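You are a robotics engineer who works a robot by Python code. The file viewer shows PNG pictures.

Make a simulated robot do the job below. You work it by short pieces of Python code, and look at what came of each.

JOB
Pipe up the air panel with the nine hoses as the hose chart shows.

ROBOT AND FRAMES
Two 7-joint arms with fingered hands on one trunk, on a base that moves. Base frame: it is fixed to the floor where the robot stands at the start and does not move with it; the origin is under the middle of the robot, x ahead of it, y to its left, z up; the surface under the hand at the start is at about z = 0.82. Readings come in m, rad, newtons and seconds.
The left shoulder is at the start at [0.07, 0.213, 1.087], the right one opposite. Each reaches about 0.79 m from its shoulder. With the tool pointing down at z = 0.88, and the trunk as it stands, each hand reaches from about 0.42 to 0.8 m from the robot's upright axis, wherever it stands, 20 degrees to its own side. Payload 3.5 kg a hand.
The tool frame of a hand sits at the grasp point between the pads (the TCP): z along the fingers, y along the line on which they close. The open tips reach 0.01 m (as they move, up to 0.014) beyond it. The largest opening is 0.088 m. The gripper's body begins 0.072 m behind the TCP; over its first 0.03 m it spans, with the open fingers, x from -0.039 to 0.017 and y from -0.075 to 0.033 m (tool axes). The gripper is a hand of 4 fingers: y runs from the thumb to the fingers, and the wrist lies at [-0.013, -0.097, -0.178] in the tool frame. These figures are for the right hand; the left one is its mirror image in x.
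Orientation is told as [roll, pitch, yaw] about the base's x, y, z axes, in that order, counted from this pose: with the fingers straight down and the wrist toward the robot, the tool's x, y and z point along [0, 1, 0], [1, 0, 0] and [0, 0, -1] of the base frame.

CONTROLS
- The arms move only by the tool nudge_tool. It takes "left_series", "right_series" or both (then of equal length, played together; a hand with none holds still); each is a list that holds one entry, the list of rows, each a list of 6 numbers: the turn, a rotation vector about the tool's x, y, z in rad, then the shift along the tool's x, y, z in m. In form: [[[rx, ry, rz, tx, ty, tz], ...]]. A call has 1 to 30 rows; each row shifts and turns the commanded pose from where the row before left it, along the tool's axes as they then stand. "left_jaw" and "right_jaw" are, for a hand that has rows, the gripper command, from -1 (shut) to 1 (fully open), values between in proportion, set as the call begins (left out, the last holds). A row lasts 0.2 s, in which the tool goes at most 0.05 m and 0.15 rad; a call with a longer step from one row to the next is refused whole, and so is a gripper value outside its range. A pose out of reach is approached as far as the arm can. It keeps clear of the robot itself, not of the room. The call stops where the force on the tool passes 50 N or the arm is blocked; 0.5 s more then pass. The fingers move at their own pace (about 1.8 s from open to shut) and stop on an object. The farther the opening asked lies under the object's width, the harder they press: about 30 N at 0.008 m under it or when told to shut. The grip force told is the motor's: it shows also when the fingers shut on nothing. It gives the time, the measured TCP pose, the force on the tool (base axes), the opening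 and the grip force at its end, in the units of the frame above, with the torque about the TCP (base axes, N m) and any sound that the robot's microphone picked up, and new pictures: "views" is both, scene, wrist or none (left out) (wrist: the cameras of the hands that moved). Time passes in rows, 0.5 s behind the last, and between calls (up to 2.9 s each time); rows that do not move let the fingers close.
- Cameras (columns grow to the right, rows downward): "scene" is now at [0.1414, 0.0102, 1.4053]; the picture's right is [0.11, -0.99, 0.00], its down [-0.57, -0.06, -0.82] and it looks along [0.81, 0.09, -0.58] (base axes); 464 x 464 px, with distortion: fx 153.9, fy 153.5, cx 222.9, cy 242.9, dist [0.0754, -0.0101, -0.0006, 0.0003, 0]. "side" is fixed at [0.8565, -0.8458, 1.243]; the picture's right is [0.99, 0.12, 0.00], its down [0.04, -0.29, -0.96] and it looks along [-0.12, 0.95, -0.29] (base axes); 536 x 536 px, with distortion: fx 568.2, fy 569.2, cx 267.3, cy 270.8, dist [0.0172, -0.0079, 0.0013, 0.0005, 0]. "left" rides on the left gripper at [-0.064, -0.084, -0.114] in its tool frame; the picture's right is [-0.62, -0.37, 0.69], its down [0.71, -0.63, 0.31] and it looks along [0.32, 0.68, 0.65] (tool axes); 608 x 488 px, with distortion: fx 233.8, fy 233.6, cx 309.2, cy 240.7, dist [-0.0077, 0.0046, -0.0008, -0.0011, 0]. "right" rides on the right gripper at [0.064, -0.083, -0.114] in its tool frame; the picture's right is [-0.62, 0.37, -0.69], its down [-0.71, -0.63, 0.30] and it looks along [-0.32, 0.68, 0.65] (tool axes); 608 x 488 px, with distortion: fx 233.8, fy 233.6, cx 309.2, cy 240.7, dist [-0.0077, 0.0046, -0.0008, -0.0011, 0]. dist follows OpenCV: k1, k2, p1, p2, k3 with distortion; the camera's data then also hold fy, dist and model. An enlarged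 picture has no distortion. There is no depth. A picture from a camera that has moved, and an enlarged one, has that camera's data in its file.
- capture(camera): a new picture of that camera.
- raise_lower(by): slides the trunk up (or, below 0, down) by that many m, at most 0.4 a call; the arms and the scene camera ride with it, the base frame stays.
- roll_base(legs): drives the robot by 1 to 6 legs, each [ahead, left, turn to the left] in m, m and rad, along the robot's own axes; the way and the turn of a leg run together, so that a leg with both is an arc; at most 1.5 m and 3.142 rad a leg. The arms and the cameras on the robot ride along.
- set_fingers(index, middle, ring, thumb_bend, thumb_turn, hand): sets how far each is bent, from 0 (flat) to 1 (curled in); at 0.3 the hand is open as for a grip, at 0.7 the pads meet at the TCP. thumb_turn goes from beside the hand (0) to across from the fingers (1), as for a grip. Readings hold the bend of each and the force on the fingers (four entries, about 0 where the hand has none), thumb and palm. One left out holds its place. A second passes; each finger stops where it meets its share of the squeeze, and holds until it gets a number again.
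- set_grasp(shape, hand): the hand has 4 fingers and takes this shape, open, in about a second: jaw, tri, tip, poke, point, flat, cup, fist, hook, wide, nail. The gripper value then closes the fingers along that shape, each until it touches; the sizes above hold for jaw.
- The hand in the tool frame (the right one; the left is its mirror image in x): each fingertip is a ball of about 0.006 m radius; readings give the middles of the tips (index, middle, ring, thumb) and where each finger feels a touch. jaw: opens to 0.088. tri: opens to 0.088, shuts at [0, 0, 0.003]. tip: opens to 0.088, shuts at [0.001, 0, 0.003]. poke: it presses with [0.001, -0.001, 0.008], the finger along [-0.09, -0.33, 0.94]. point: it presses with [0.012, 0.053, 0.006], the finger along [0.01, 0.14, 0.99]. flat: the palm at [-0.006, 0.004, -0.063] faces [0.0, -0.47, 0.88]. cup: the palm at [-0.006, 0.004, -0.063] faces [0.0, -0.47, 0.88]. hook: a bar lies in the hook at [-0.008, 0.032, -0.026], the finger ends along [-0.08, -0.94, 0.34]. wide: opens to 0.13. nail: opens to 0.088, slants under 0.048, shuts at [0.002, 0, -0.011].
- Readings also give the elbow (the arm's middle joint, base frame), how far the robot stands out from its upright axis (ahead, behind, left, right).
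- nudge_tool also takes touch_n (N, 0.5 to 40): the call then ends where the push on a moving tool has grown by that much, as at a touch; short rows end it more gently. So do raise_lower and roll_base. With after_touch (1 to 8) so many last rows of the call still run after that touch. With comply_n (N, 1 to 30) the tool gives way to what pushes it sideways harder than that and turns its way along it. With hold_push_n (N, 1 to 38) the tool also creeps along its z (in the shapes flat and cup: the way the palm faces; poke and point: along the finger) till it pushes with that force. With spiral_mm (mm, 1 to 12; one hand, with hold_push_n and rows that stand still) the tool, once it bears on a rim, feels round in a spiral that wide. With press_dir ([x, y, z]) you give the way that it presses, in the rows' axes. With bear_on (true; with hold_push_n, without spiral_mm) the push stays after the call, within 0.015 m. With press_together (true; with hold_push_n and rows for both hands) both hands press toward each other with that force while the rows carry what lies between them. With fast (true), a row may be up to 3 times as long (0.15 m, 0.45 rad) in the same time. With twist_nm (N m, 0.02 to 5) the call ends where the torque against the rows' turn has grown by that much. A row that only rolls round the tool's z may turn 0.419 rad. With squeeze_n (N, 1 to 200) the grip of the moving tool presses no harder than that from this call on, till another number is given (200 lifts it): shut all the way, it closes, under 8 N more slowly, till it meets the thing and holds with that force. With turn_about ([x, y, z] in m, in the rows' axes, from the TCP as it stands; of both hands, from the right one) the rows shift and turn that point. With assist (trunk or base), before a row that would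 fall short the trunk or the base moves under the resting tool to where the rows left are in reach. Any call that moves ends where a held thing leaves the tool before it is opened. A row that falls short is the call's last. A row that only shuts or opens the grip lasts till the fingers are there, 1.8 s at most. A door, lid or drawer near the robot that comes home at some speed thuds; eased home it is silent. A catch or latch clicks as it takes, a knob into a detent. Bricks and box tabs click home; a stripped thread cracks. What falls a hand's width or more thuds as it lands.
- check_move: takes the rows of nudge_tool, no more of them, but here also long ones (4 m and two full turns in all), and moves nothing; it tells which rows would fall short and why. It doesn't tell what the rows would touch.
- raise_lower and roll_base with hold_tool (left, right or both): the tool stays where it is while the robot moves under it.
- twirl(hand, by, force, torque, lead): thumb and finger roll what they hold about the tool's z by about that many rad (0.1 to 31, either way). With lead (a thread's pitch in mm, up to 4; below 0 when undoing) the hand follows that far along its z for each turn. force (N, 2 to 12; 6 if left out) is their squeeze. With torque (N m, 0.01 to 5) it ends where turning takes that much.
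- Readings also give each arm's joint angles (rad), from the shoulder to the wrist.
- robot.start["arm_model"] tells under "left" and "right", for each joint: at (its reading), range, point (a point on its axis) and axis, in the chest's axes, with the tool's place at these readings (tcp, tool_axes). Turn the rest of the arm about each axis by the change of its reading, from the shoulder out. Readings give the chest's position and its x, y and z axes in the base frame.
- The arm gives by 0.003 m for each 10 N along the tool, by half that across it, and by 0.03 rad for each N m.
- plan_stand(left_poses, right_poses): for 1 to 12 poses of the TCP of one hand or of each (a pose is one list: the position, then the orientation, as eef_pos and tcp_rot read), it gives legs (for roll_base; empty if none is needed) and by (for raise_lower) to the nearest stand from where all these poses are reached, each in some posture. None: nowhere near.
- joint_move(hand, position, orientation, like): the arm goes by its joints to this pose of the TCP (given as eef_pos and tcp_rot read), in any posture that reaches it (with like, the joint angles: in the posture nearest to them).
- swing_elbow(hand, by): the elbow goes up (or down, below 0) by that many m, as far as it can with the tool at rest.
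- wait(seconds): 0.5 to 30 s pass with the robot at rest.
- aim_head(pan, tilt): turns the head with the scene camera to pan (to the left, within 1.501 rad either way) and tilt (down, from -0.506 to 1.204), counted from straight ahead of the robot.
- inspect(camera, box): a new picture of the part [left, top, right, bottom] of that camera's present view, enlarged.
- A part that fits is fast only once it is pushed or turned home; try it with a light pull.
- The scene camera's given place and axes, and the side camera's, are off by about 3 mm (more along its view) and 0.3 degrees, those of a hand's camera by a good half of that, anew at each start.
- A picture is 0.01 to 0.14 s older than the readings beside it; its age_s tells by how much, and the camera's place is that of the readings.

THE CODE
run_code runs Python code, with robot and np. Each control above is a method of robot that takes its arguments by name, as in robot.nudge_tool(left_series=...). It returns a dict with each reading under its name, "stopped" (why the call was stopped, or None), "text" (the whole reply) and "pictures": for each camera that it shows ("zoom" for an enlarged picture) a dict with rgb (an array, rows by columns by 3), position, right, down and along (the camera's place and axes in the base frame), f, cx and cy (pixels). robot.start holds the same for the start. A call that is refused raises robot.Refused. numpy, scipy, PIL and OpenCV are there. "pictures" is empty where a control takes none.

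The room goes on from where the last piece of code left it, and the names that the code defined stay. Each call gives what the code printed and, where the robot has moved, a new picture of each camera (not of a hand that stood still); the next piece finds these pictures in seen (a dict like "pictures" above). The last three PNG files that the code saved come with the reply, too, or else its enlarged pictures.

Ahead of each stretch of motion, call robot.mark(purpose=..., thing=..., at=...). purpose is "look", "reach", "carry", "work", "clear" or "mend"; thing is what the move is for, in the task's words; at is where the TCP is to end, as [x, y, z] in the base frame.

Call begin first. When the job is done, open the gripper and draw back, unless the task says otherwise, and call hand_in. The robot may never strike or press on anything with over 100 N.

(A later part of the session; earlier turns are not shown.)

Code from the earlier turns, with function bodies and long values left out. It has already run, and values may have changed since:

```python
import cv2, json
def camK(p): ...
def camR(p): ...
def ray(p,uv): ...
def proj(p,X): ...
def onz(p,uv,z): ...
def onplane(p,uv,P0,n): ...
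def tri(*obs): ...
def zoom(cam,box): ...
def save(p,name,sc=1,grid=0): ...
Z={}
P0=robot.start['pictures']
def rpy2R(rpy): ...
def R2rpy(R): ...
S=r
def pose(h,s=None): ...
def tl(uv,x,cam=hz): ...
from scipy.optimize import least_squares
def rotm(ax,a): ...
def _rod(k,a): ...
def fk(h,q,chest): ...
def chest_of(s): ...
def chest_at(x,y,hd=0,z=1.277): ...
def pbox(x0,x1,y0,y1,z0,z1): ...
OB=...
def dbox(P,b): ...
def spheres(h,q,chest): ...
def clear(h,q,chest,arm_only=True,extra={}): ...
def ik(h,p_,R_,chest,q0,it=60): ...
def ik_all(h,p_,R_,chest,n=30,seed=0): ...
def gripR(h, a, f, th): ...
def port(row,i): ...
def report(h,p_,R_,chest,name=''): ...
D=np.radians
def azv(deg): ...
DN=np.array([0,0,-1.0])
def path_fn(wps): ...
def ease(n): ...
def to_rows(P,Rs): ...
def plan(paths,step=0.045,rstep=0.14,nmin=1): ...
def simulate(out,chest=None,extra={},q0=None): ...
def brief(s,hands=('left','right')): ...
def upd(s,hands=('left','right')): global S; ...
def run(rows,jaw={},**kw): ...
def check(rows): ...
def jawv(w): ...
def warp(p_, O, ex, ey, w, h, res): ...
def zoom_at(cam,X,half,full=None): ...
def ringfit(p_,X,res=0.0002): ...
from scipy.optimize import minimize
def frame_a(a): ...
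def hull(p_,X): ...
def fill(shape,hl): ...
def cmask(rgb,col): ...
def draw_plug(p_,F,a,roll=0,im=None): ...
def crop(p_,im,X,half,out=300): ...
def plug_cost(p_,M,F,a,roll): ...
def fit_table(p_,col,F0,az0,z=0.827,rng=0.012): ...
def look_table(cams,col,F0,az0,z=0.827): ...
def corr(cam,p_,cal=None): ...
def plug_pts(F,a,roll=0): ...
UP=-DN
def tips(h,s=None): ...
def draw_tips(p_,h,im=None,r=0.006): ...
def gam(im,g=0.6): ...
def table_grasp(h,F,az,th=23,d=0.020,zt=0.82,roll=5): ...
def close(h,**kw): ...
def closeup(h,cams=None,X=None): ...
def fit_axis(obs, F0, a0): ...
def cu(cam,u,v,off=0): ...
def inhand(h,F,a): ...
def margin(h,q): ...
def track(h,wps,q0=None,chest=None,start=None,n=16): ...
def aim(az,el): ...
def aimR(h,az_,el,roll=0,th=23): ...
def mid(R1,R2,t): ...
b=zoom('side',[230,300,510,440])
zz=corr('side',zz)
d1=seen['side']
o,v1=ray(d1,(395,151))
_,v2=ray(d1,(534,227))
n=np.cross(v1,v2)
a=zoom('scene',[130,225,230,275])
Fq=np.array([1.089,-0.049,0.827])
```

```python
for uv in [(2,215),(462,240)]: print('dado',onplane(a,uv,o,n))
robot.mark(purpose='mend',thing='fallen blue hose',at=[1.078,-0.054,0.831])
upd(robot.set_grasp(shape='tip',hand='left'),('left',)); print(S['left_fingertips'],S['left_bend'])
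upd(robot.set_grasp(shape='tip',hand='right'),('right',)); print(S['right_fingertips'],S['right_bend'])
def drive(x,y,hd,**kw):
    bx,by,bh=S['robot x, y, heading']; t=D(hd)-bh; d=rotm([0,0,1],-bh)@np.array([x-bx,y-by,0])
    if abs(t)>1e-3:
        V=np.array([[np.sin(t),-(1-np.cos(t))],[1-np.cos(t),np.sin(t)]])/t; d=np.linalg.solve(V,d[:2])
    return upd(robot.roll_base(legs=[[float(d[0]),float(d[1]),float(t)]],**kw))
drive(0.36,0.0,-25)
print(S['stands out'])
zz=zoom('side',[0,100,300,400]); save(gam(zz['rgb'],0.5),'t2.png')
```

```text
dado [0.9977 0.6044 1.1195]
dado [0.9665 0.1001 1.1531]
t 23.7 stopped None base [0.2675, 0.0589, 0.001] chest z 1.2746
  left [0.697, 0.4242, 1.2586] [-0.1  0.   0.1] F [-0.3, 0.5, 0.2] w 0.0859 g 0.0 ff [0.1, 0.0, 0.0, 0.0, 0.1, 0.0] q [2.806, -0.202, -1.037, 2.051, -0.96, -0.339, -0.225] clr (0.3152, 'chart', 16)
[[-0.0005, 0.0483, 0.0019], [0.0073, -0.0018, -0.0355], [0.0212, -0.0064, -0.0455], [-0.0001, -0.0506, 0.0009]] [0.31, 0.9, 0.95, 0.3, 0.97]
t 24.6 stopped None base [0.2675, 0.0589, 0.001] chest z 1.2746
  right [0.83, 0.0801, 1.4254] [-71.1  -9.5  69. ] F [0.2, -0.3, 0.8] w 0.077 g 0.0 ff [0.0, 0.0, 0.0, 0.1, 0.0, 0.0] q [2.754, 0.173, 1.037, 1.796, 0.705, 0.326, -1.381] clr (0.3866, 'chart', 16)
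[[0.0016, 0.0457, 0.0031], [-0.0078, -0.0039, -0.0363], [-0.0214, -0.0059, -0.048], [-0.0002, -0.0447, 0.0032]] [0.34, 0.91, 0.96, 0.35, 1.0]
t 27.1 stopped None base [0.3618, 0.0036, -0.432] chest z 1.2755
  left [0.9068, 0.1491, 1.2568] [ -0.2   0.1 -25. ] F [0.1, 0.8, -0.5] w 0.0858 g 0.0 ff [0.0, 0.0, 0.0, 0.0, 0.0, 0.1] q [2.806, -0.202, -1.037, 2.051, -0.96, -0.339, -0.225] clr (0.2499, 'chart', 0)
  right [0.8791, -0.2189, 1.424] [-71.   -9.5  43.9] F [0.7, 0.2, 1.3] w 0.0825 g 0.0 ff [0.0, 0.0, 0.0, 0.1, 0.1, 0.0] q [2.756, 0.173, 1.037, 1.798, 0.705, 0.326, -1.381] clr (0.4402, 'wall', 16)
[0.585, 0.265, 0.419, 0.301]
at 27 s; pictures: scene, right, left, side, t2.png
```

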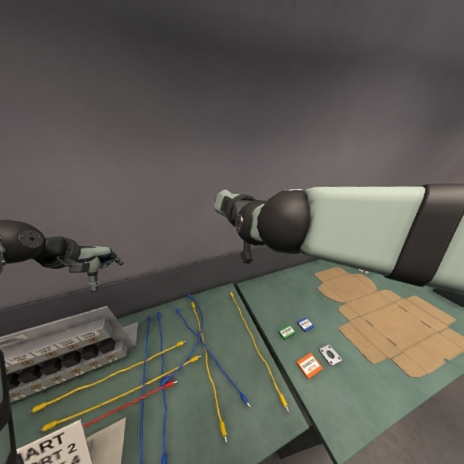

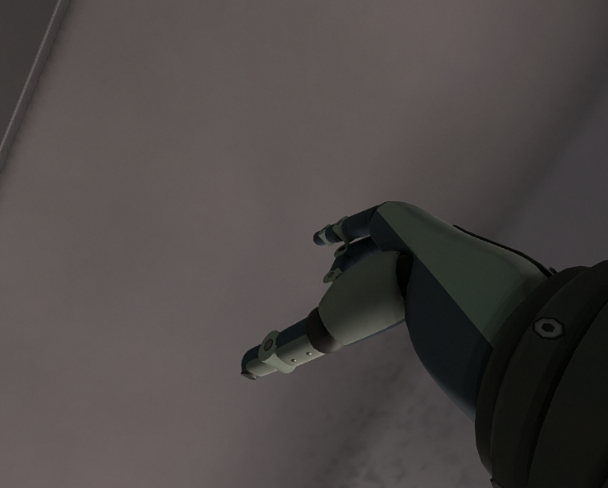

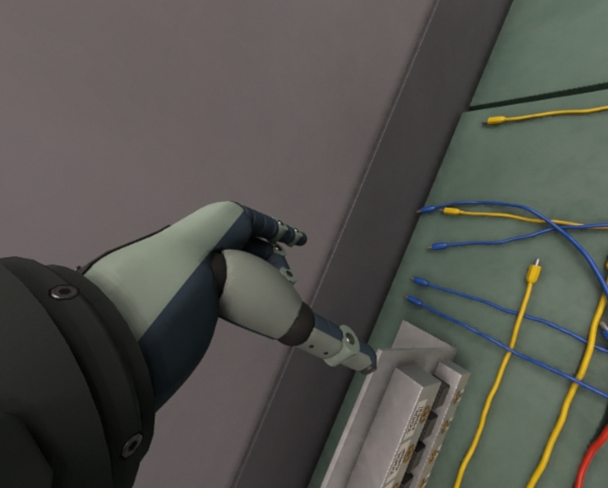

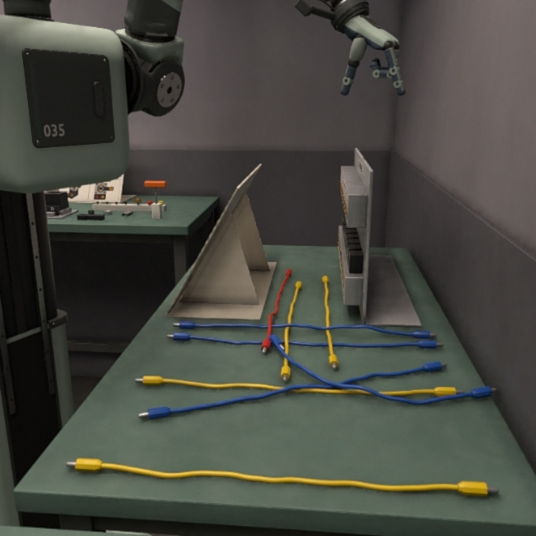

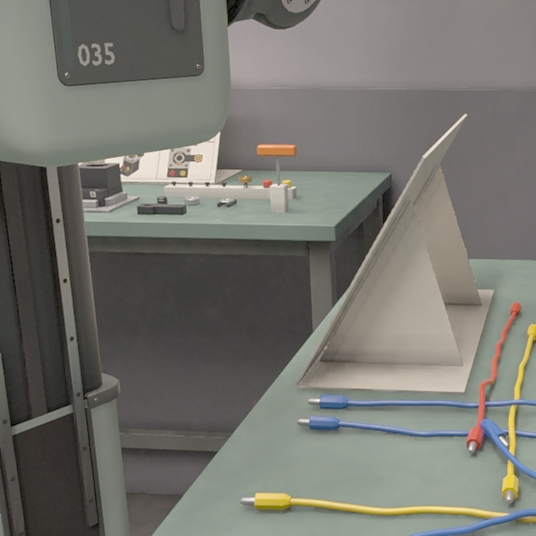

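```python
for uv in [(2,126),(462,139)]: print('dado',onplane(Z['sc_panel'],uv,o,n))
for uv in [(2,79),(462,100)]: print('dado',onplane(Z['sc_chart'],uv,o,n))
res=look_table(['left','side'],'b',[1.089,-0.049,0.827],24.5)
```

```text
dado [1.3208 1.1594 0.9322]
dado [1.4691 0.2733 0.8856]
dado [1.7196 1.8097 0.7023]
dado [2.44   0.3124 0.379 ]
left [ 1.0894 -0.0526  0.827 ] az 25.0 cost -630
side [ 1.0898 -0.0486  0.827 ] az 23.9 cost -558
at 27 s; pictures: t.png
```

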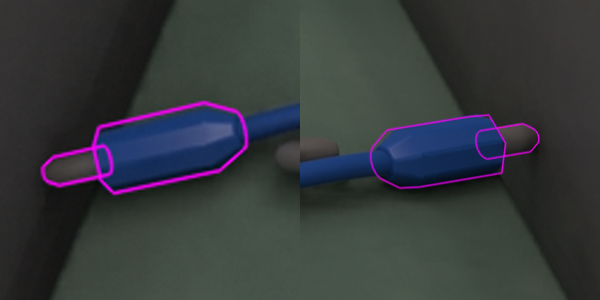

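```python
l1=seen['left']; o1,v1=ray(l1,(438,0)); _,v2=ray(l1,(231,487)); n1=np.cross(v1,v2)
for uv in [(340,3),(470,222)]: print('dado',onplane(P0['right'],uv,o1,n1))
o2,v1=ray(P0['right'],(340,3)); _,v2=ray(P0['right'],(470,222)); n2=np.cross(v1,v2)
for uv in [(395,151),(534,227)]: print('dado side',onplane(d1,uv,o2,n2))
save(np.hstack([gam(P0['right']['rgb'],0.5),gam(l1['rgb'],0.5)]),'t.png')
```

```text
dado [1.1268 0.1521 1.0225]
dado [ 1.1199 -0.4537  1.0448]
dado side [1.2629 3.4777 0.8824]
dado side [1.2589 0.3605 0.992 ]
at 27 s; pictures: t.png
```

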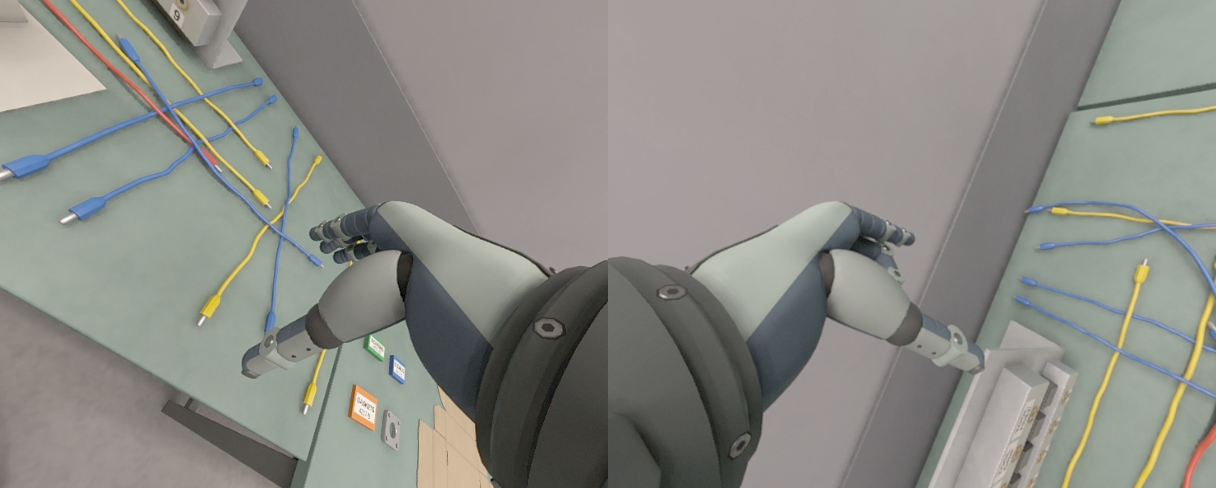

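```python
def trace(p_,A,B,n=12,w=14):
    g=cv2.GaussianBlur(p_['rgb'].astype(np.float32).sum(2),(0,0),1.5); A=np.array(A,float);B=np.array(B,float); t=(B-A)/np.linalg.norm(B-A); nn=np.array([-t[1],t[0]]); out=[]
    for s in np.linspace(0.05,0.95,n):
        c_=A+(B-A)*s; k=np.arange(-w,w+.1,.5); pts=(c_+k[:,None]*nn).astype(np.float32)
        v=cv2.remap(g,pts[None,:,0],pts[None,:,1],cv2.INTER_LINEAR,borderMode=cv2.BORDER_REPLICATE).ravel(); out.append(pts[np.abs(np.gradient(v)).argmax()])
    return [(p_,q) for q in out]
ob=trace(l1,(438,0),(385,130))+trace(P0['right'],(340,3),(470,222))+trace(seen['side'],(400,154),(534,227))+trace(Z['sc_panel'],(435,138),(462,139),4)+trace(seen['scene'],(130,283),(280,246),8,8)
def rs(x):
    d=np.array([-np.sin(x[1]),np.cos(x[1]),0]); r_=[]
    for p_,uv in ob:
        o_,v=ray(p_,uv); nn=np.cross(d,np.array([x[0],0,x[2]])-o_); r_.append(v@nn/np.linalg.norm(nn))
    return np.array(r_)
r_=least_squares(rs,[1.15,0.03,1.03],loss='soft_l1',f_scale=0.003); print(r_.x,(rs(r_.x)*1000).round(0))
```

```text
[1.1243 0.0255 1.043 ] [  1.  -3.   0.  -1.   1.  -2.   0.   1.   3.  -0.  -1.   1.   1.   1.  -0.   0.   1.   1.  -0.   0.  -1.  -1.  -1.  -3.  -0.  -0.   0.  -0.   0.  -2.  -1.
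  -3.  -1.  -7.  -6. -10.   3.   3.   3.   3.   6.   2.   8.  -2.   3.  -2. -16.  41.]
at 27 s; pictures: none, as the robot has not moved
```

```python
OB['wall']=(np.array([1.224,0.0,1.0]),rotm([0,0,1],0.0255),np.array([0.1,2,1]))
TH=32
def tip_grasp(h,F,a,f=DN,th=TH,d=0.014,dz=0.0012):
    R_=gripR(h,a,f,D(th)); c_=np.array(F)-np.array(a)*d-np.array(f)*dz
    return c_-R_@np.array([0.0005 if h=='right' else -0.0005,0,0.003]),R_
F=np.array([1.0895,-0.051,0.827]); az=24.5
gp,gR=tip_grasp('left',F,azv(az))
WR=(np.array([0.80,-0.20,1.03]),gripR('right',DN,azv(75),D(TH)))
rows,out=plan({'left':[(gp+UP*0.14-azv(0)*0.03,gR),(gp+UP*0.03,gR)],'right':[(np.array([0.84,-0.25,1.25]),mid(pose('right')[1],WR[1],0.5)),WR]}); simulate(out); check(rows)
print(gp)
```

```text
sim left n 19 err 0.0001 clear (0.0268, 'wall', 25) limit margin 0.03 q [ 1.52 -0.18 -0.56  1.03 -0.31  0.36 -0.43]
 sim right n 19 err 0.0001 clear (0.1955, 'table', 26) limit margin 0.23 q [ 1.57  0.76  1.    1.93 -0.12  0.17 -0.5 ]
 arm-arm 0.138
 check: every row is in reach
left fingertips at the last pose, as now bent (base frame): [[1.094, -0.1, 0.86], [1.059, -0.06, 0.9], [1.065, -0.054, 0.912], [1.053, -0.011, 0.861]]
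right fingertips at the last pose, as now bent (base frame): [[0.847, -0.211, 1.029], [0.787, -0.236, 1.045], [0.78, -0.248, 1.037], [0.75, -0.186, 1.03]]
[ 1.0757 -0.0573  0.831 ]
at 27 s; pictures: scene, side
```

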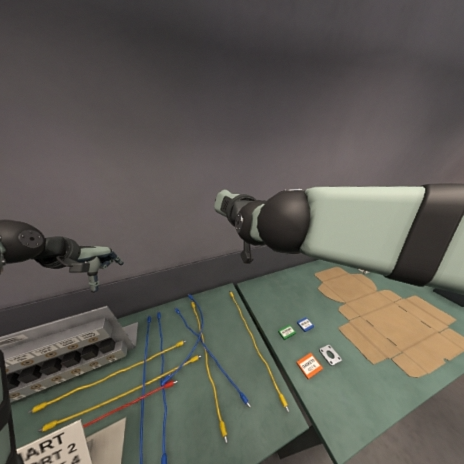

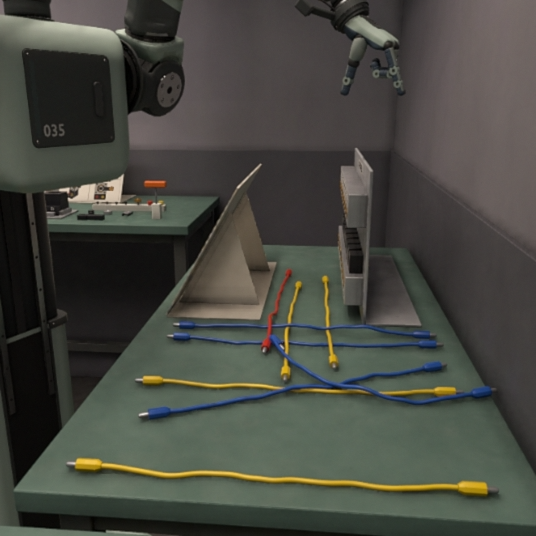

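```python
run(rows,{'left':jawv(0.030),'right':jawv(0.045)})
print(S['left_fingertips'],'err',(pose('left')[0]-gp-UP*0.03)*1000)
res=look_table(['left','side'],'b',F,az)
```

```text
t 32.0 stopped None base [0.3618, 0.0036, -0.432] chest z 1.2677
  left [1.0755, -0.0571, 0.8632] [ 31.7   0.1 -65.5] F [0.6, -0.6, 0.3] w 0.0294 g 0.0 ff [0.0, 0.0, 0.0, 0.0, 0.0, 0.0] q [1.623, -0.072, -0.311, 1.112, -0.253, 0.335, -0.679] clr (0.1287, 'wall', 16)
  right [0.798, -0.201, 1.03] [ 57.8  -0.2 -14.8] F [-0.5, -0.2, -0.1] w 0.0436 g 0.1 ff [0.0, 0.0, 0.0, 0.0, 0.1, 0.0] q [1.618, 0.771, 0.969, 1.974, -0.129, 0.185, -0.482] clr (0.2561, 'table', 16)
  > left joints allow a turn about the tool's z of: [0.698, -1.396]
  > right joints allow a turn about the tool's z of: [4.363, -3.665]
[[-0.0011, 0.0211, 0.0036], [0.0081, -0.0028, -0.039], [0.0212, -0.0064, -0.0455], [-0.0001, -0.0222, 0.003]] err [-0.1998  0.1891  2.1909]
left [ 1.0918 -0.0526  0.827 ] az 26.2 cost -523
side [ 1.0897 -0.049   0.827 ] az 23.3 cost -554
at 32 s; pictures: scene, right, left, side, t.png
```

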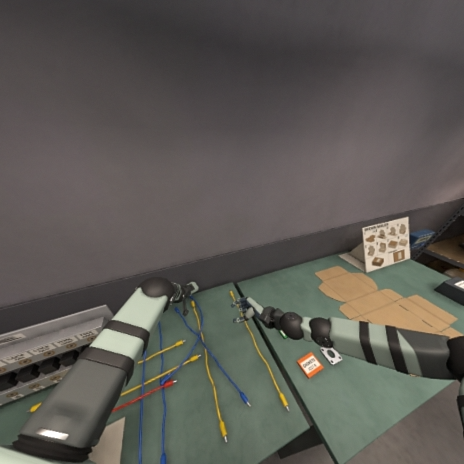

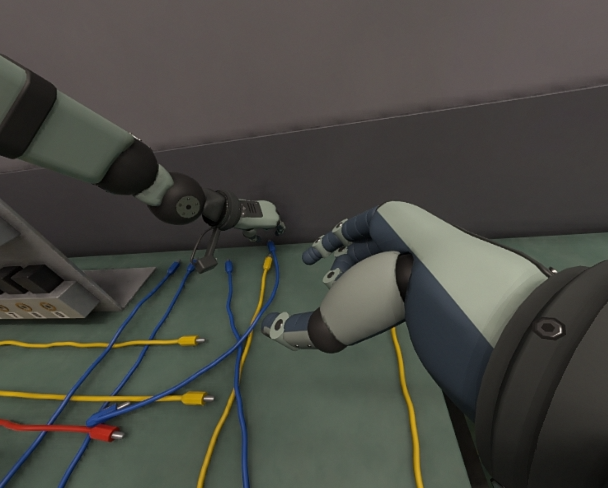

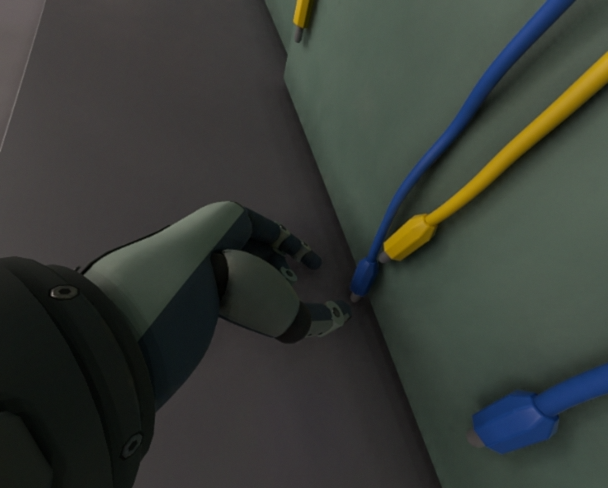

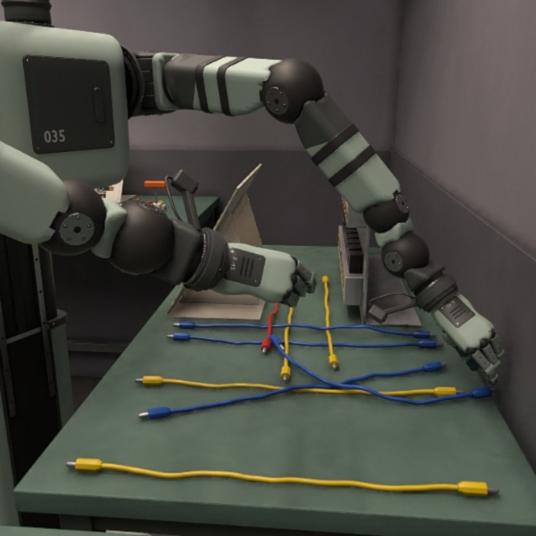

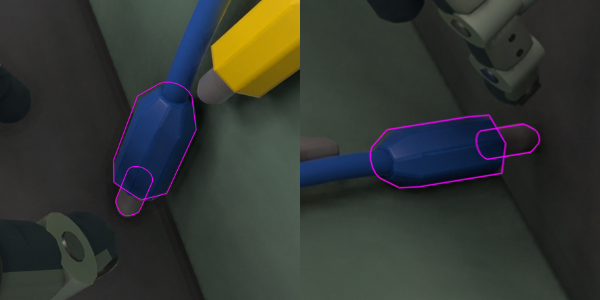

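```python
F=np.array([1.0897,-0.052,0.827]); az=25
gp,gR=tip_grasp('left',F,azv(az))
rows,out=plan({'left':[(gp-UP*0.001,gR)]},step=0.005)
run(rows,touch_n=1.5)
print(tips('left')[[0,3]])
def close(h,n=5,sq=10,**kw): return upd(robot.nudge_tool(**{h+'_series':[[[0]*6]*n],h+'_jaw':-1},squeeze_n=sq,**kw),(h,))
close('left')
print(tips('left')[[0,3]],S['left_fingertips'])
closeup('left')
```

```text
t 34.5 stopped stopped in row 9 (left hand): the force on the tool changed by as much as was asked; the commanded pose now lies on the row's line, as far along as the tool got base [0.3618, 0.0036, -0.432] chest z 1.2677
  left [1.074, -0.0588, 0.8296] [ 32.2  -0.1 -65. ] F [-0.2, 0.2, 0.7] w 0.0298 g 0.2 ff [0.0, 0.0, 0.0, 0.1, 1.3, 0.0] q [1.508, -0.056, -0.297, 0.983, -0.211, 0.326, -0.661] clr (0.1293, 'table', 16)
  > left_touch: [-, -, -, [-0.0027, -0.0251, 0.0103]]
  > left joints allow a turn about the tool's z of: [0.698, -1.396]
  > stopped in row 9 (left hand): the force on the tool changed by as much as was asked; the commanded pose now lies on the row's line, as far along as the tool got
[[ 1.0838 -0.0775  0.826 ]
 [ 1.0657 -0.038   0.8275]]
t 36.2 stopped None base [0.3618, 0.0036, -0.432] chest z 1.2676
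  left [1.0738, -0.0593, 0.83] [ 32.2  -0.1 -65. ] F [0.3, 0.4, 1.2] w 0.0092 g 5.2 ff [8.6, 0.0, 0.0, 0.1, 7.4, 0.0] q [1.51, -0.058, -0.295, 0.984, -0.211, 0.326, -0.66] clr (0.1299, 'table', 16)
  > left_mean force: [0.33, -0.41, 1.68]
  > left_touch: [[-0.0013, 0.0069, 0.0037], -, -, [-0.0003, -0.0081, 0.0019]]
  > right_mean force: [-0.14, 0.15, 0.2]
  > left joints allow a turn about the tool's z of: [0.698, -1.396]
[[ 1.0778 -0.0674  0.8264]
 [ 1.0693 -0.0472  0.8289]] [[-0.0017, 0.009, 0.0032], [0.0087, -0.0027, -0.0435], [0.021, -0.0066, -0.0498], [0.0003, -0.0129, 0.0015]]
at 36 s; pictures: scene, left, side, t.png
```

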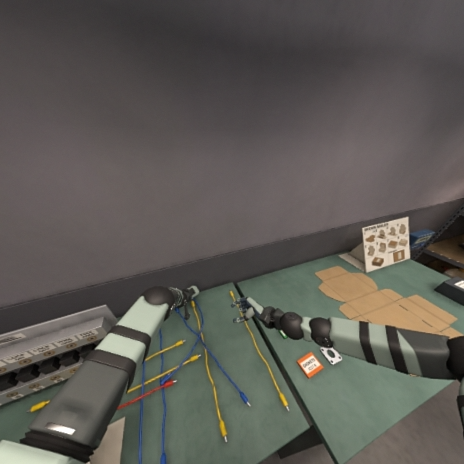

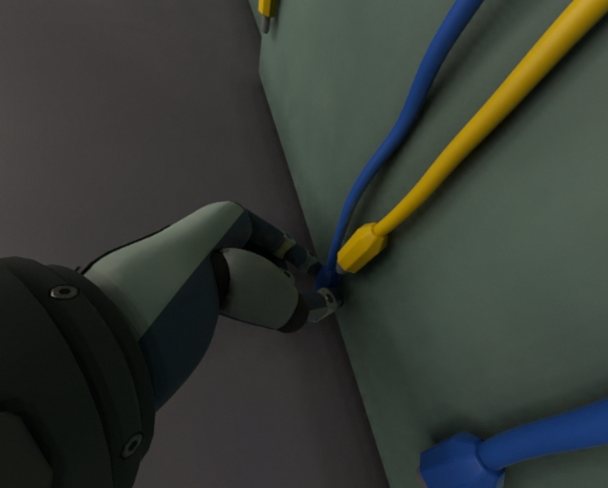

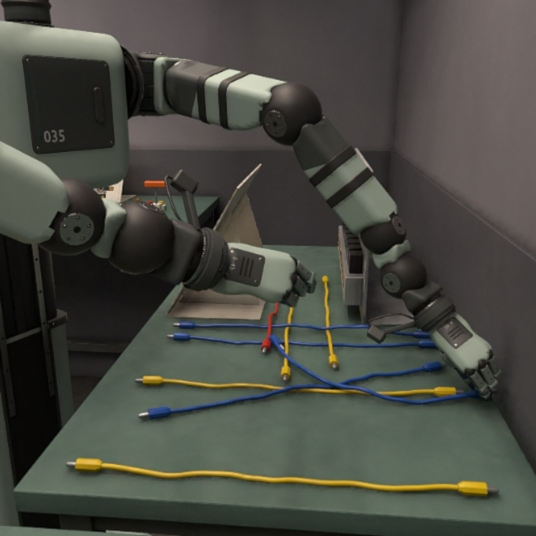

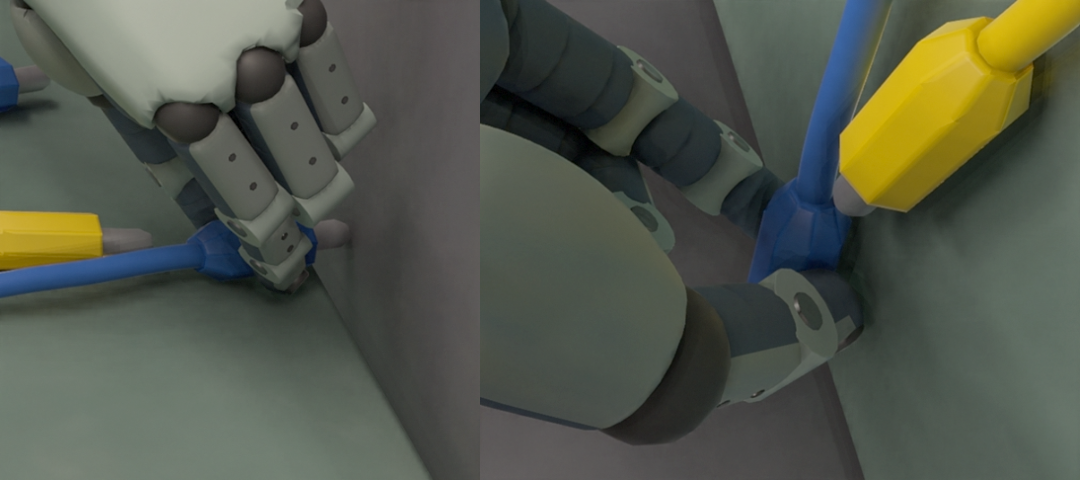

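```python
robot.mark(purpose='carry',thing='blue hose for SEAT CHECK to port 3',at=[0.86,0.0,1.40])
p_,R_=pose('left')
rows,out=plan({'left':[(p_+UP*0.03-azv(0)*0.005,R_),(np.array([0.97,-0.04,1.08]),gripR('left',azv(10),DN,D(TH)))]},step=0.03); simulate(out)
run(rows)
print(S['left_fingertips'])
closeup('left',['side','left','right'])
```

```text
sim left n 12 err 0.0002 clear (0.0238, 'table', 28) limit margin 0.19 q [ 2.36 -0.22 -0.47  1.93 -0.77  0.33 -1.09]
 arm-arm 0.181
t 39.1 stopped None base [0.3618, 0.0036, -0.432] chest z 1.2756
  left [0.9689, -0.039, 1.0811] [ 32.3   0.4 -79.9] F [0.5, -0.6, -0.2] w 0.0107 g 4.9 ff [4.6, 0.0, 0.1, 0.0, 4.5, 0.0] q [2.379, -0.175, -0.414, 1.951, -0.703, 0.332, -1.121] clr (0.1691, 'plate', 16)
  > left_touch: [[-0.0012, 0.006, 0.0025], -, -, [-0.0002, -0.0079, 0.002]]
  > left joints allow a turn about the tool's z of: [2.094, -0.698]
[[-0.0003, 0.0108, 0.0036], [0.0064, -0.0028, -0.0478], [0.0205, -0.0039, -0.0532], [0.0003, -0.0129, 0.0015]]
at 40 s; pictures: scene, left, side, t.png
```

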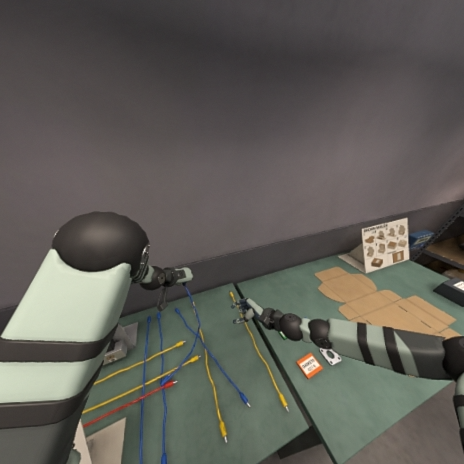

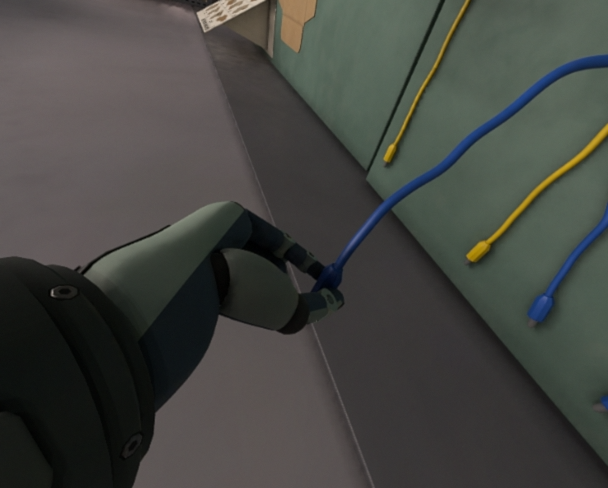

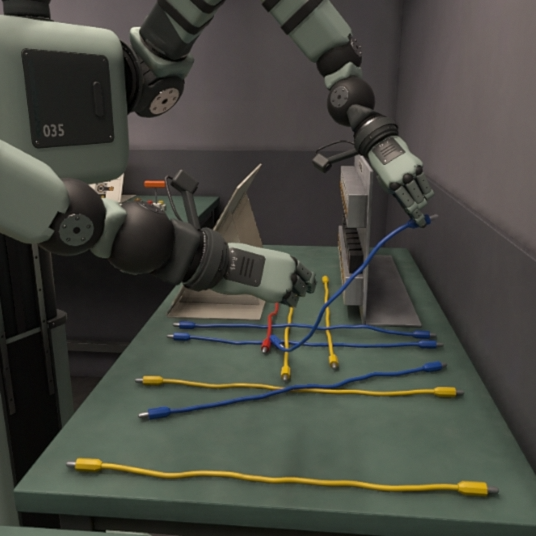

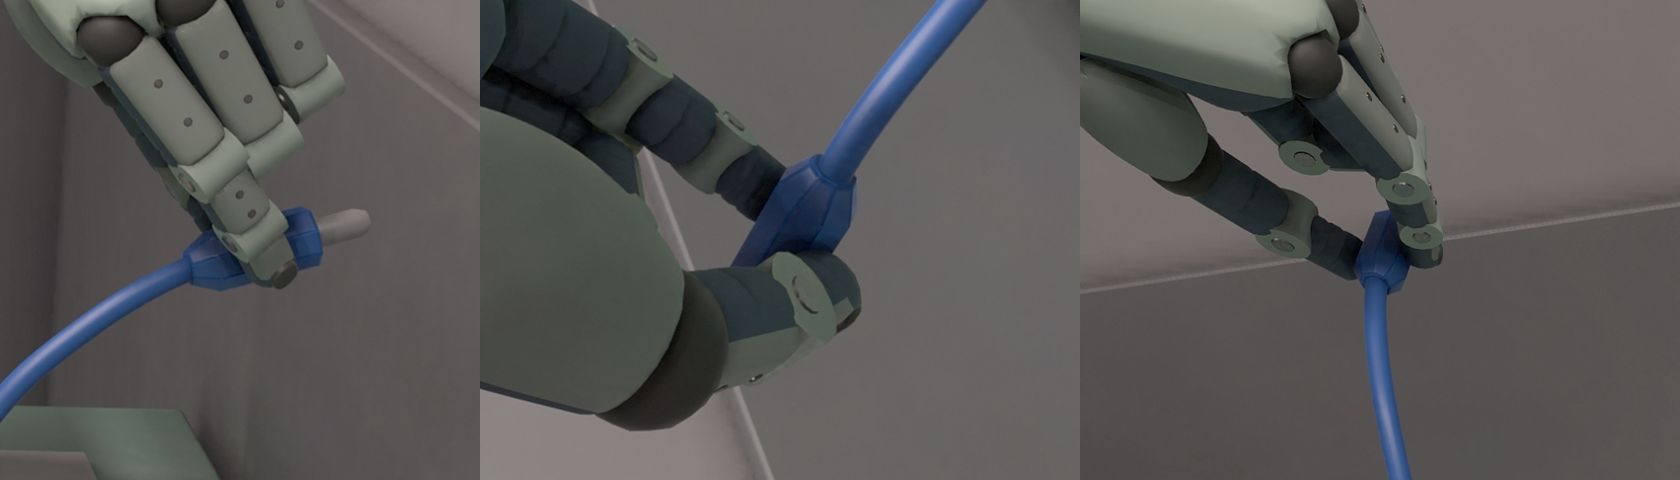

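```python
F,a,e=fit_axis([(*cu('side',368,217),0.014),(*cu('side',191,268),-0.0295),(*cu('left',836,170,480),-0.0295),(*cu('right',1378,283,1080),-0.0295),(*cu('right',1387,230,1080),0.0)],pose('left')[0]+azv(10)*0.014,azv(10))
print(F,a,e); inhand('left',F,a)
print(S['text'])
```

```text
[ 0.9842 -0.0331  1.0809] [0.9232 0.2839 0.259 ] 3.5296886348463814
left F_tool [13.6 -3.2  8.8] tip_tool [26.8 -4.8 12.9] theta 17.2  skew -6.8
time: 39.1
left_eef_pos: [0.9689, -0.039, 1.0811]
left_tcp_rot: [0.563, 0.007, -1.394]
left_contact_force: [0.5, -0.6, -0.2]
left_wrist_torque: [-0.02, 0.01, -0.01]
left_width: 0.0107
left_grip_force: 4.9
left_shape: tip
left_bend: [0.66, 0.99, 1.0, 0.64, 1.0]
left_finger forces: [4.6, 0.0, 0.1, 0.0, 4.5, 0.0]
left_fingertips: [[-0.0003, 0.0108, 0.0036], [0.0064, -0.0028, -0.0478], [0.0205, -0.0039, -0.0532], [0.0003, -0.0129, 0.0015]]
left_touch: [[-0.0012, 0.006, 0.0025], -, -, [-0.0002, -0.0079, 0.002]]
left_joint angles: [2.379, -0.175, -0.414, 1.951, -0.703, 0.332, -1.121]
left_elbow: [0.6996, 0.0324, 1.4674]
right_eef_pos: [0.798, -0.2013, 1.0299]
right_tcp_rot: [1.009, -0.001, -0.259]
right_contact_force: [1.1, 0.3, -0.3]
right_wrist_torque: [-0.01, 0.01, 0.03]
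right_width: 0.0436
right_grip_force: 0.0
right_shape: tip
right_bend: [0.49, 0.93, 0.95, 0.51, 1.0]
right_finger forces: [0.1, 0.0, 0.1, 0.0, 0.1, 0.1]
right_fingertips: [[-0.0001, 0.0279, 0.0053], [-0.007, -0.0029, -0.0401], [-0.021, -0.006, -0.0459], [0.0, -0.0294, 0.0028]]
right_joint angles: [1.599, 0.764, 0.963, 1.957, -0.147, 0.182, -0.496]
right_elbow: [0.465, -0.4895, 1.2641]
left joints allow a turn about the tool's z of: [2.094, -0.698]
trunk travel left (down, up): [-0.839, 0.001]
robot x, y, heading: [0.3618, 0.0036, -0.432]
stands out: [0.591, 0.265, 0.311, 0.475]
chest position: [0.367, -0.0017, 1.2756]
chest axes: [[0.9063, -0.4227, -0.0034], [0.4227, 0.9063, 0.0005], [0.0029, -0.0018, 1.0]]
head pan, tilt: [0.106, 0.613]
at 40 s; pictures: none, as the robot has not moved
```

```python
close('left',n=6,sq=24)
print(S['left_fingertips'])
closeup('left',['side','left','right'])
```

```text
t 41.0 stopped None base [0.3618, 0.0036, -0.432] chest z 1.2756
  left [0.969, -0.0389, 1.081] [ 32.3   0.4 -79.9] F [0.9, -0.1, 0.6] w 0.0106 g 10.8 ff [9.5, 0.0, 0.0, 0.1, 9.4, 0.0] q [2.379, -0.175, -0.414, 1.951, -0.703, 0.33, -1.121] clr (0.169, 'plate', 16)
  > left_mean force: [-0.11, -0.01, -0.1]
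  > left_touch: [[-0.0018, 0.0063, 0.0032], -, -, [-0.0012, -0.0078, 0.0014]]
  > right_mean force: [0.11, 0.0, 0.13]
  > left joints allow a turn about the tool's z of: [2.094, -0.698]
[[-0.0018, 0.0097, 0.0029], [0.0066, -0.0023, -0.0485], [0.0208, -0.0031, -0.0561], [0.0003, -0.0129, 0.0015]]
at 41 s; pictures: scene, side, t.png
```

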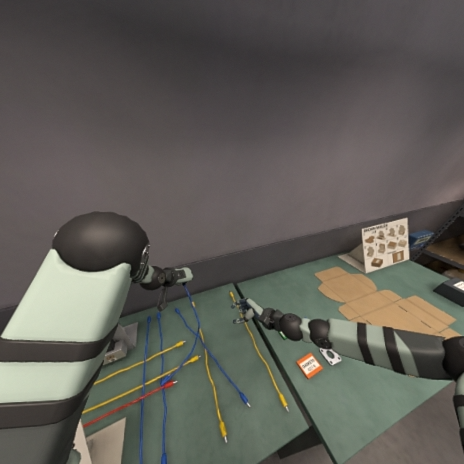

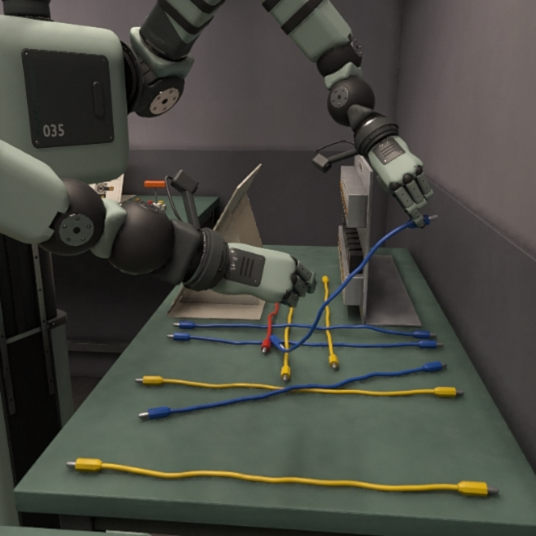

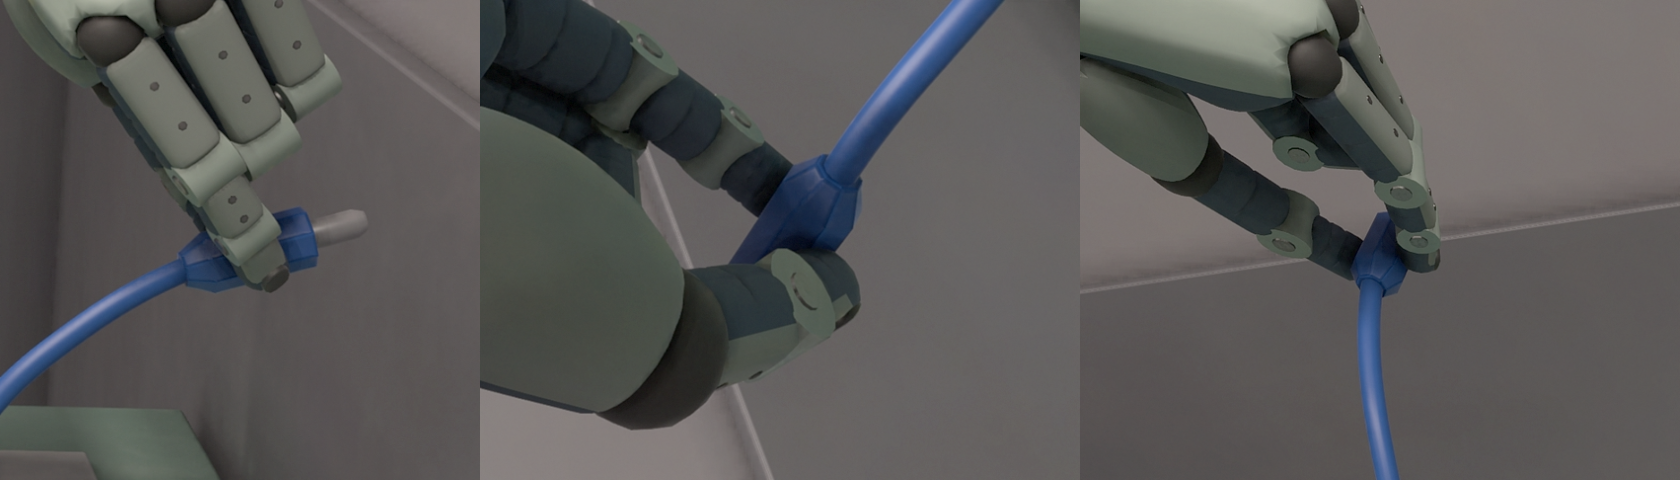

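```python
HI=(np.array([0.88,-0.02,1.42]),aimR('left',-10,45,0,TH))
R_=pose('left')[1]
rows,out=plan({'left':[(np.array([0.89,0.03,1.25]),mid(R_,HI[1],0.5)),HI]},step=0.03); simulate(out); check(rows)
run(rows)
print(S['left_fingertips'])
```

```text
sim left n 17 err 0.0524 clear (0.1395, 'wall', 25) limit margin 0.04 q [ 2.89 -0.35 -0.89  2.12 -1.42  0.32 -1.76]
 arm-arm 0.183
 check: every row is in reach
left fingertips at the last pose, as now bent (base frame): [[0.882, -0.027, 1.416], [0.836, -0.008, 1.436], [0.833, -0.006, 1.451], [0.885, -0.007, 1.418]]
t 47.9 stopped None base [0.3618, 0.0036, -0.432] chest z 1.2728
  left [0.8806, -0.0184, 1.4186] [  77.2   -0.3 -100. ] F [-0.1, 0.5, -0.2] w 0.01 g 10.9 ff [9.7, 0.0, 0.1, 0.1, 9.7, 0.0] q [2.569, 1.154, 1.531, 2.276, 1.014, 0.171, -2.082] clr (0.1872, 'chart', 0)
  > left_touch: [[-0.0016, 0.0057, 0.0034], -, -, [-0.0012, -0.0082, 0.0017]]
  > left joints allow a turn about the tool's z of: [1.222, -0.873]
[[-0.0018, 0.0097, 0.0029], [0.0066, -0.0023, -0.0485], [0.0208, -0.0031, -0.0561], [-0.0013, -0.0123, 0.0013]]
at 48 s; pictures: scene, left, side
```

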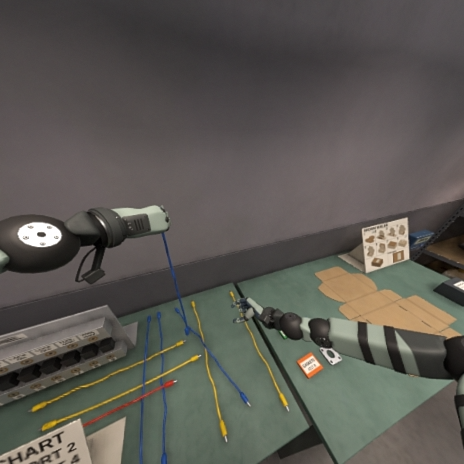

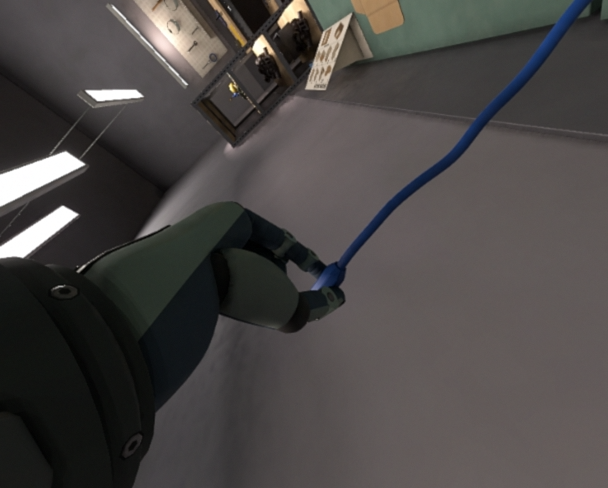

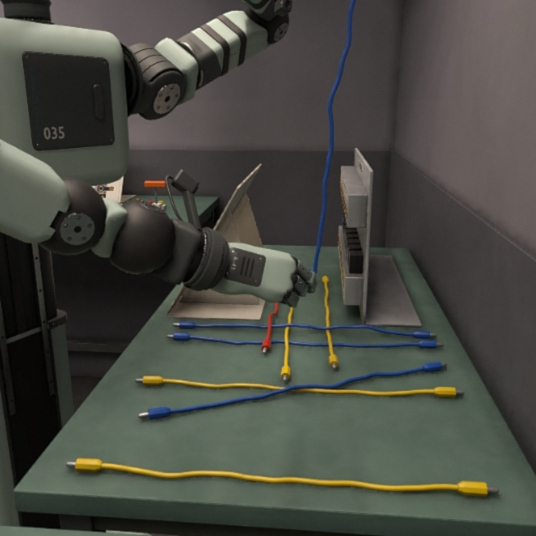

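```python
Xg=np.array([0.835,-0.02,0.97])
closeup('right',['right','scene','side'],Xg)
save(robot.capture(camera='right')['pictures']['right'],'t2.png')
```

```text
at 52 s; pictures: t.png, t2.png
```

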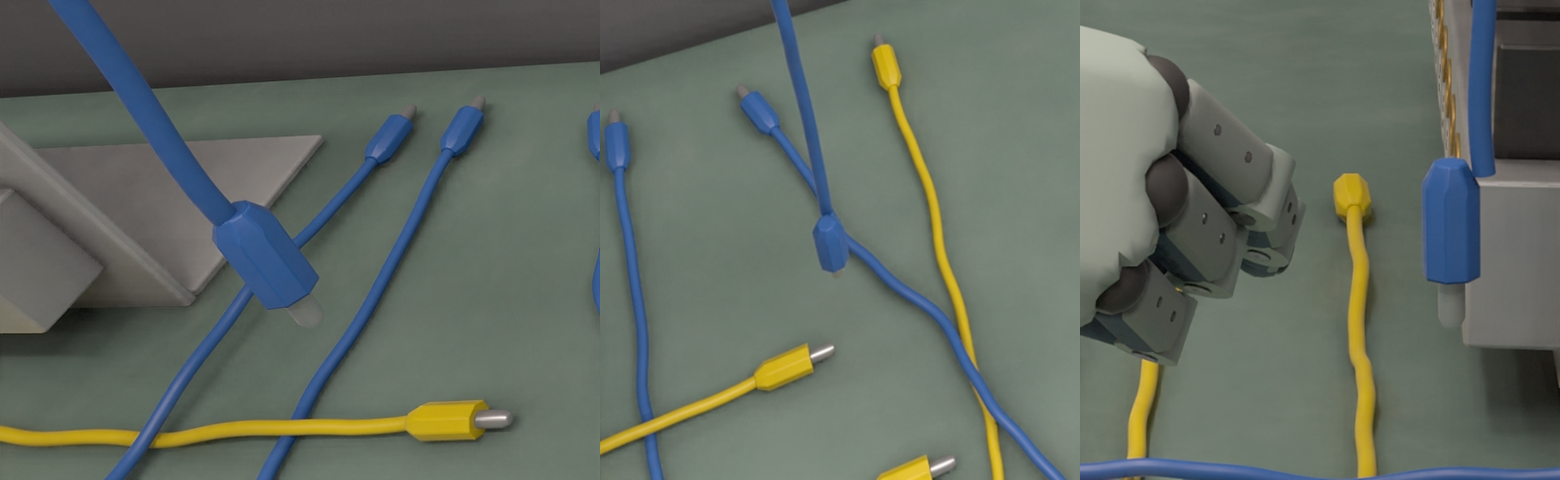

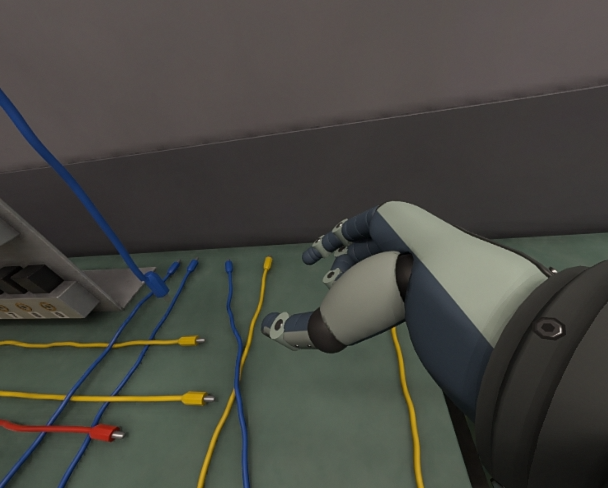

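```python
ims=[]
for k in range(10):
    c_=robot.capture(camera='side'); ims.append(c_['pictures']['side']['rgb'][200:310,290:380]); print(c_.get('time'),c_['text'][:60])
save(np.hstack(ims),'t.png',2)
z_=zoom('side',[300,235,360,295]); save(gam(z_['rgb'],0.7),'t2.png')
```

```text
None taken
None taken
None taken
None taken
None taken
None taken
None taken
None taken
None taken
None taken
at 56 s; pictures: t.png, t2.png
```

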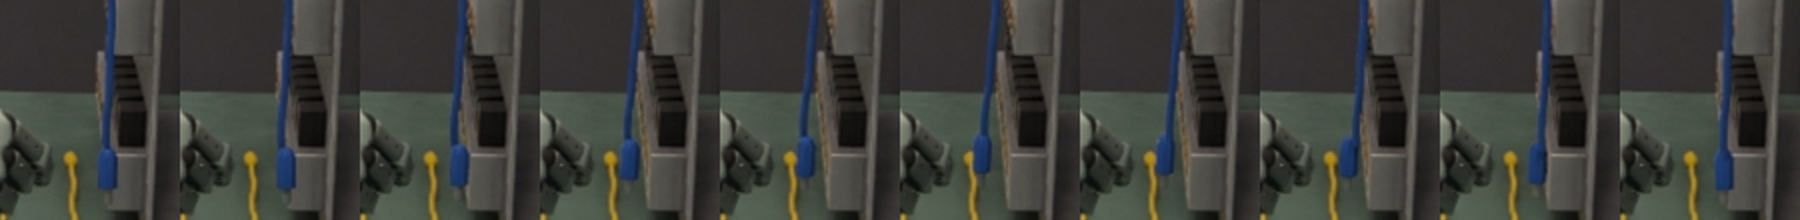

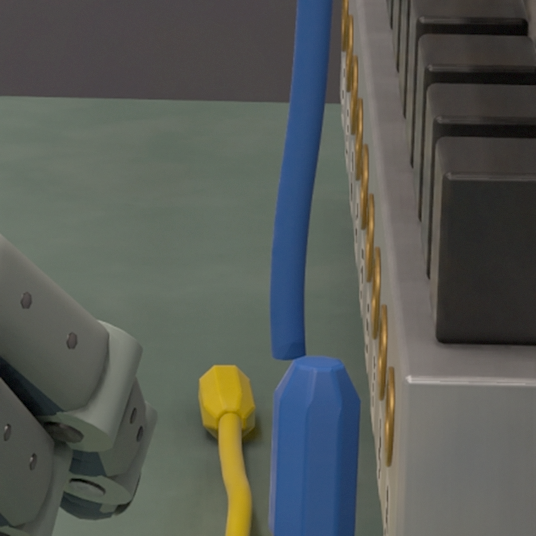

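```python
def blob(p_,col,X,rad):
    M=cmask(p_['rgb'],col); u,v=proj(p_,X); k=p_['f']*0.012/np.linalg.norm(X-p_['position'])
    ker=cv2.getStructuringElement(cv2.MORPH_ELLIPSE,(int(k)|1,int(k)|1)); O=cv2.morphologyEx((M>0.5).astype(np.uint8),cv2.MORPH_OPEN,ker)
    n_,lab,st,cen=cv2.connectedComponentsWithStats(O)
    c_=[(st[i,4],cen[i]) for i in range(1,n_) if np.hypot(*(cen[i]-[u,v]))<rad]
    return max(c_,key=lambda t:t[0])[1] if c_ else None
Xg=np.array([0.853,-0.015,0.985]); fs={c_:robot.capture(camera=c_)['pictures'][c_] for c_ in ('side','right')}
acc={'side':[],'right':[]}
for k in range(12):
    for c_ in acc:
        z_=zoom_at(c_,Xg,50,fs[c_]); uv=blob(z_,'b',Xg,220)
        if uv is not None: acc[c_].append(uv); Z['sw_'+c_]=z_
for c_ in acc: print(c_,np.array(acc[c_]).round(0).tolist())
m={c_:(np.array(v).max(0)+np.array(v).min(0))/2 for c_,v in acc.items()}
Xc=tri((Z['sw_side'],m['side']),(Z['sw_right'],m['right'])); print(Xc, Xc[0]-pose('left')[0])
save(Z['sw_side'],'t.png',0.5)
```

```text
side [[291.0, 306.0], [285.0, 300.0], [285.0, 300.0], [285.0, 300.0], [285.0, 300.0], [285.0, 300.0], [285.0, 300.0], [285.0, 300.0], [285.0, 300.0], [285.0, 300.0], [285.0, 300.0], [285.0, 300.0]]
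right [[343.0, 270.0], [336.0, 270.0], [336.0, 270.0], [336.0, 270.0], [336.0, 270.0], [336.0, 270.0], [336.0, 270.0], [336.0, 270.0], [336.0, 270.0], [336.0, 270.0], [336.0, 270.0], [336.0, 270.0]]
(array([ 0.8579, -0.0128,  0.9729]), [0.0015, 0.0015]) [-0.0227  0.0056 -0.4457]
at 60 s; pictures: t.png
```

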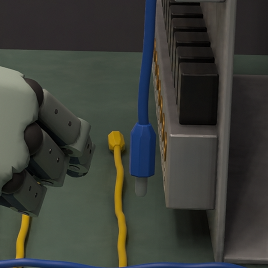

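```python
def fit3d(ps,col,F0,a0):
    Ms=[cmask(p_['rgb'],col) for p_ in ps]; a0,b_,c_=frame_a(a0)
    def un(x): a=a0+(x[3]*b_+x[4]*c_)/30; return F0+x[:3]/1000,a/np.linalg.norm(a),x[5]/10
    f=lambda x:sum(plug_cost(p_,M,*un(x)) for p_,M in zip(ps,Ms)); x=np.zeros(6)
    for k in (3,1.5):
        x=minimize(f,x,method='Nelder-Mead',options=dict(initial_simplex=x+np.vstack([np.zeros(6),np.eye(6)*k]),xatol=.05,fatol=.1,maxfev=500)).x
    return un(x)
def look3d(cams,col,F0,a0):
    ps=[corr(c_,zoom_at(c_,F0-np.array(a0)*0.01,dict(scene=30,side=44).get(c_,55))) for c_ in cams]
    F,a,roll=fit3d(ps,col,np.array(F0),a0); print('F',F,'a',a)
    save(np.hstack([gam(crop(p_,draw_plug(p_,F,a,roll),F-a*0.01,0.04),0.7) for p_ in ps]),'t.png'); return F,a
F,a=look3d(['side','right'],'b',Xc[0]+DN*0.015,DN)
fa=azv(78)
gp,gR=tip_grasp('right',F,a,fa,th=35,dz=-0.001)
robot.mark(purpose='reach',thing='free plug of the blue hose',at=list(gp))
rows,out=plan({'right':[(gp-fa*0.035,gR)]},step=0.035); simulate(out); check(rows)
run(rows,{'right':jawv(0.04)})
F,a=look3d(['scene','right'],'b',F,a)
```

```text
F [ 0.8576 -0.0118  0.9585] a [-0.0009 -0.0191 -0.9998]
 sim right n 7 err 0.0000 clear (0.1419, 'table', 26) limit margin 0.57 q [ 1.43  0.24  1.05  1.66 -0.09  0.41 -0.42]
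 arm-arm 0.295
 check: every row is in reach
right fingertips at the last pose, as now bent (base frame): [[0.879, -0.05, 0.972], [0.84, -0.082, 0.992], [0.834, -0.094, 0.984], [0.823, -0.038, 0.972]]
t 62.3 stopped None base [0.3618, 0.0036, -0.432] chest z 1.2769
  right [0.8506, -0.047, 0.9728] [ 54.1  -0.2 -12.3] F [-0.8, -0.6, -0.3] w 0.0392 g 0.1 ff [0.1, 0.0, 0.0, 0.1, 0.0, 0.0] q [1.417, 0.243, 1.045, 1.669, -0.106, 0.415, -0.431] clr (0.2096, 'table', 16)
  > left_touch: [[-0.0018, 0.0058, 0.0027], -, -, [-0.0017, -0.0062, 0.0024]]
  > right joints allow a turn about the tool's z of: [1.92, -1.92]
F [ 0.862  -0.012   0.9514] a [-0.0989 -0.0591 -0.9933]
at 62 s; pictures: scene, right, side, t.png
```

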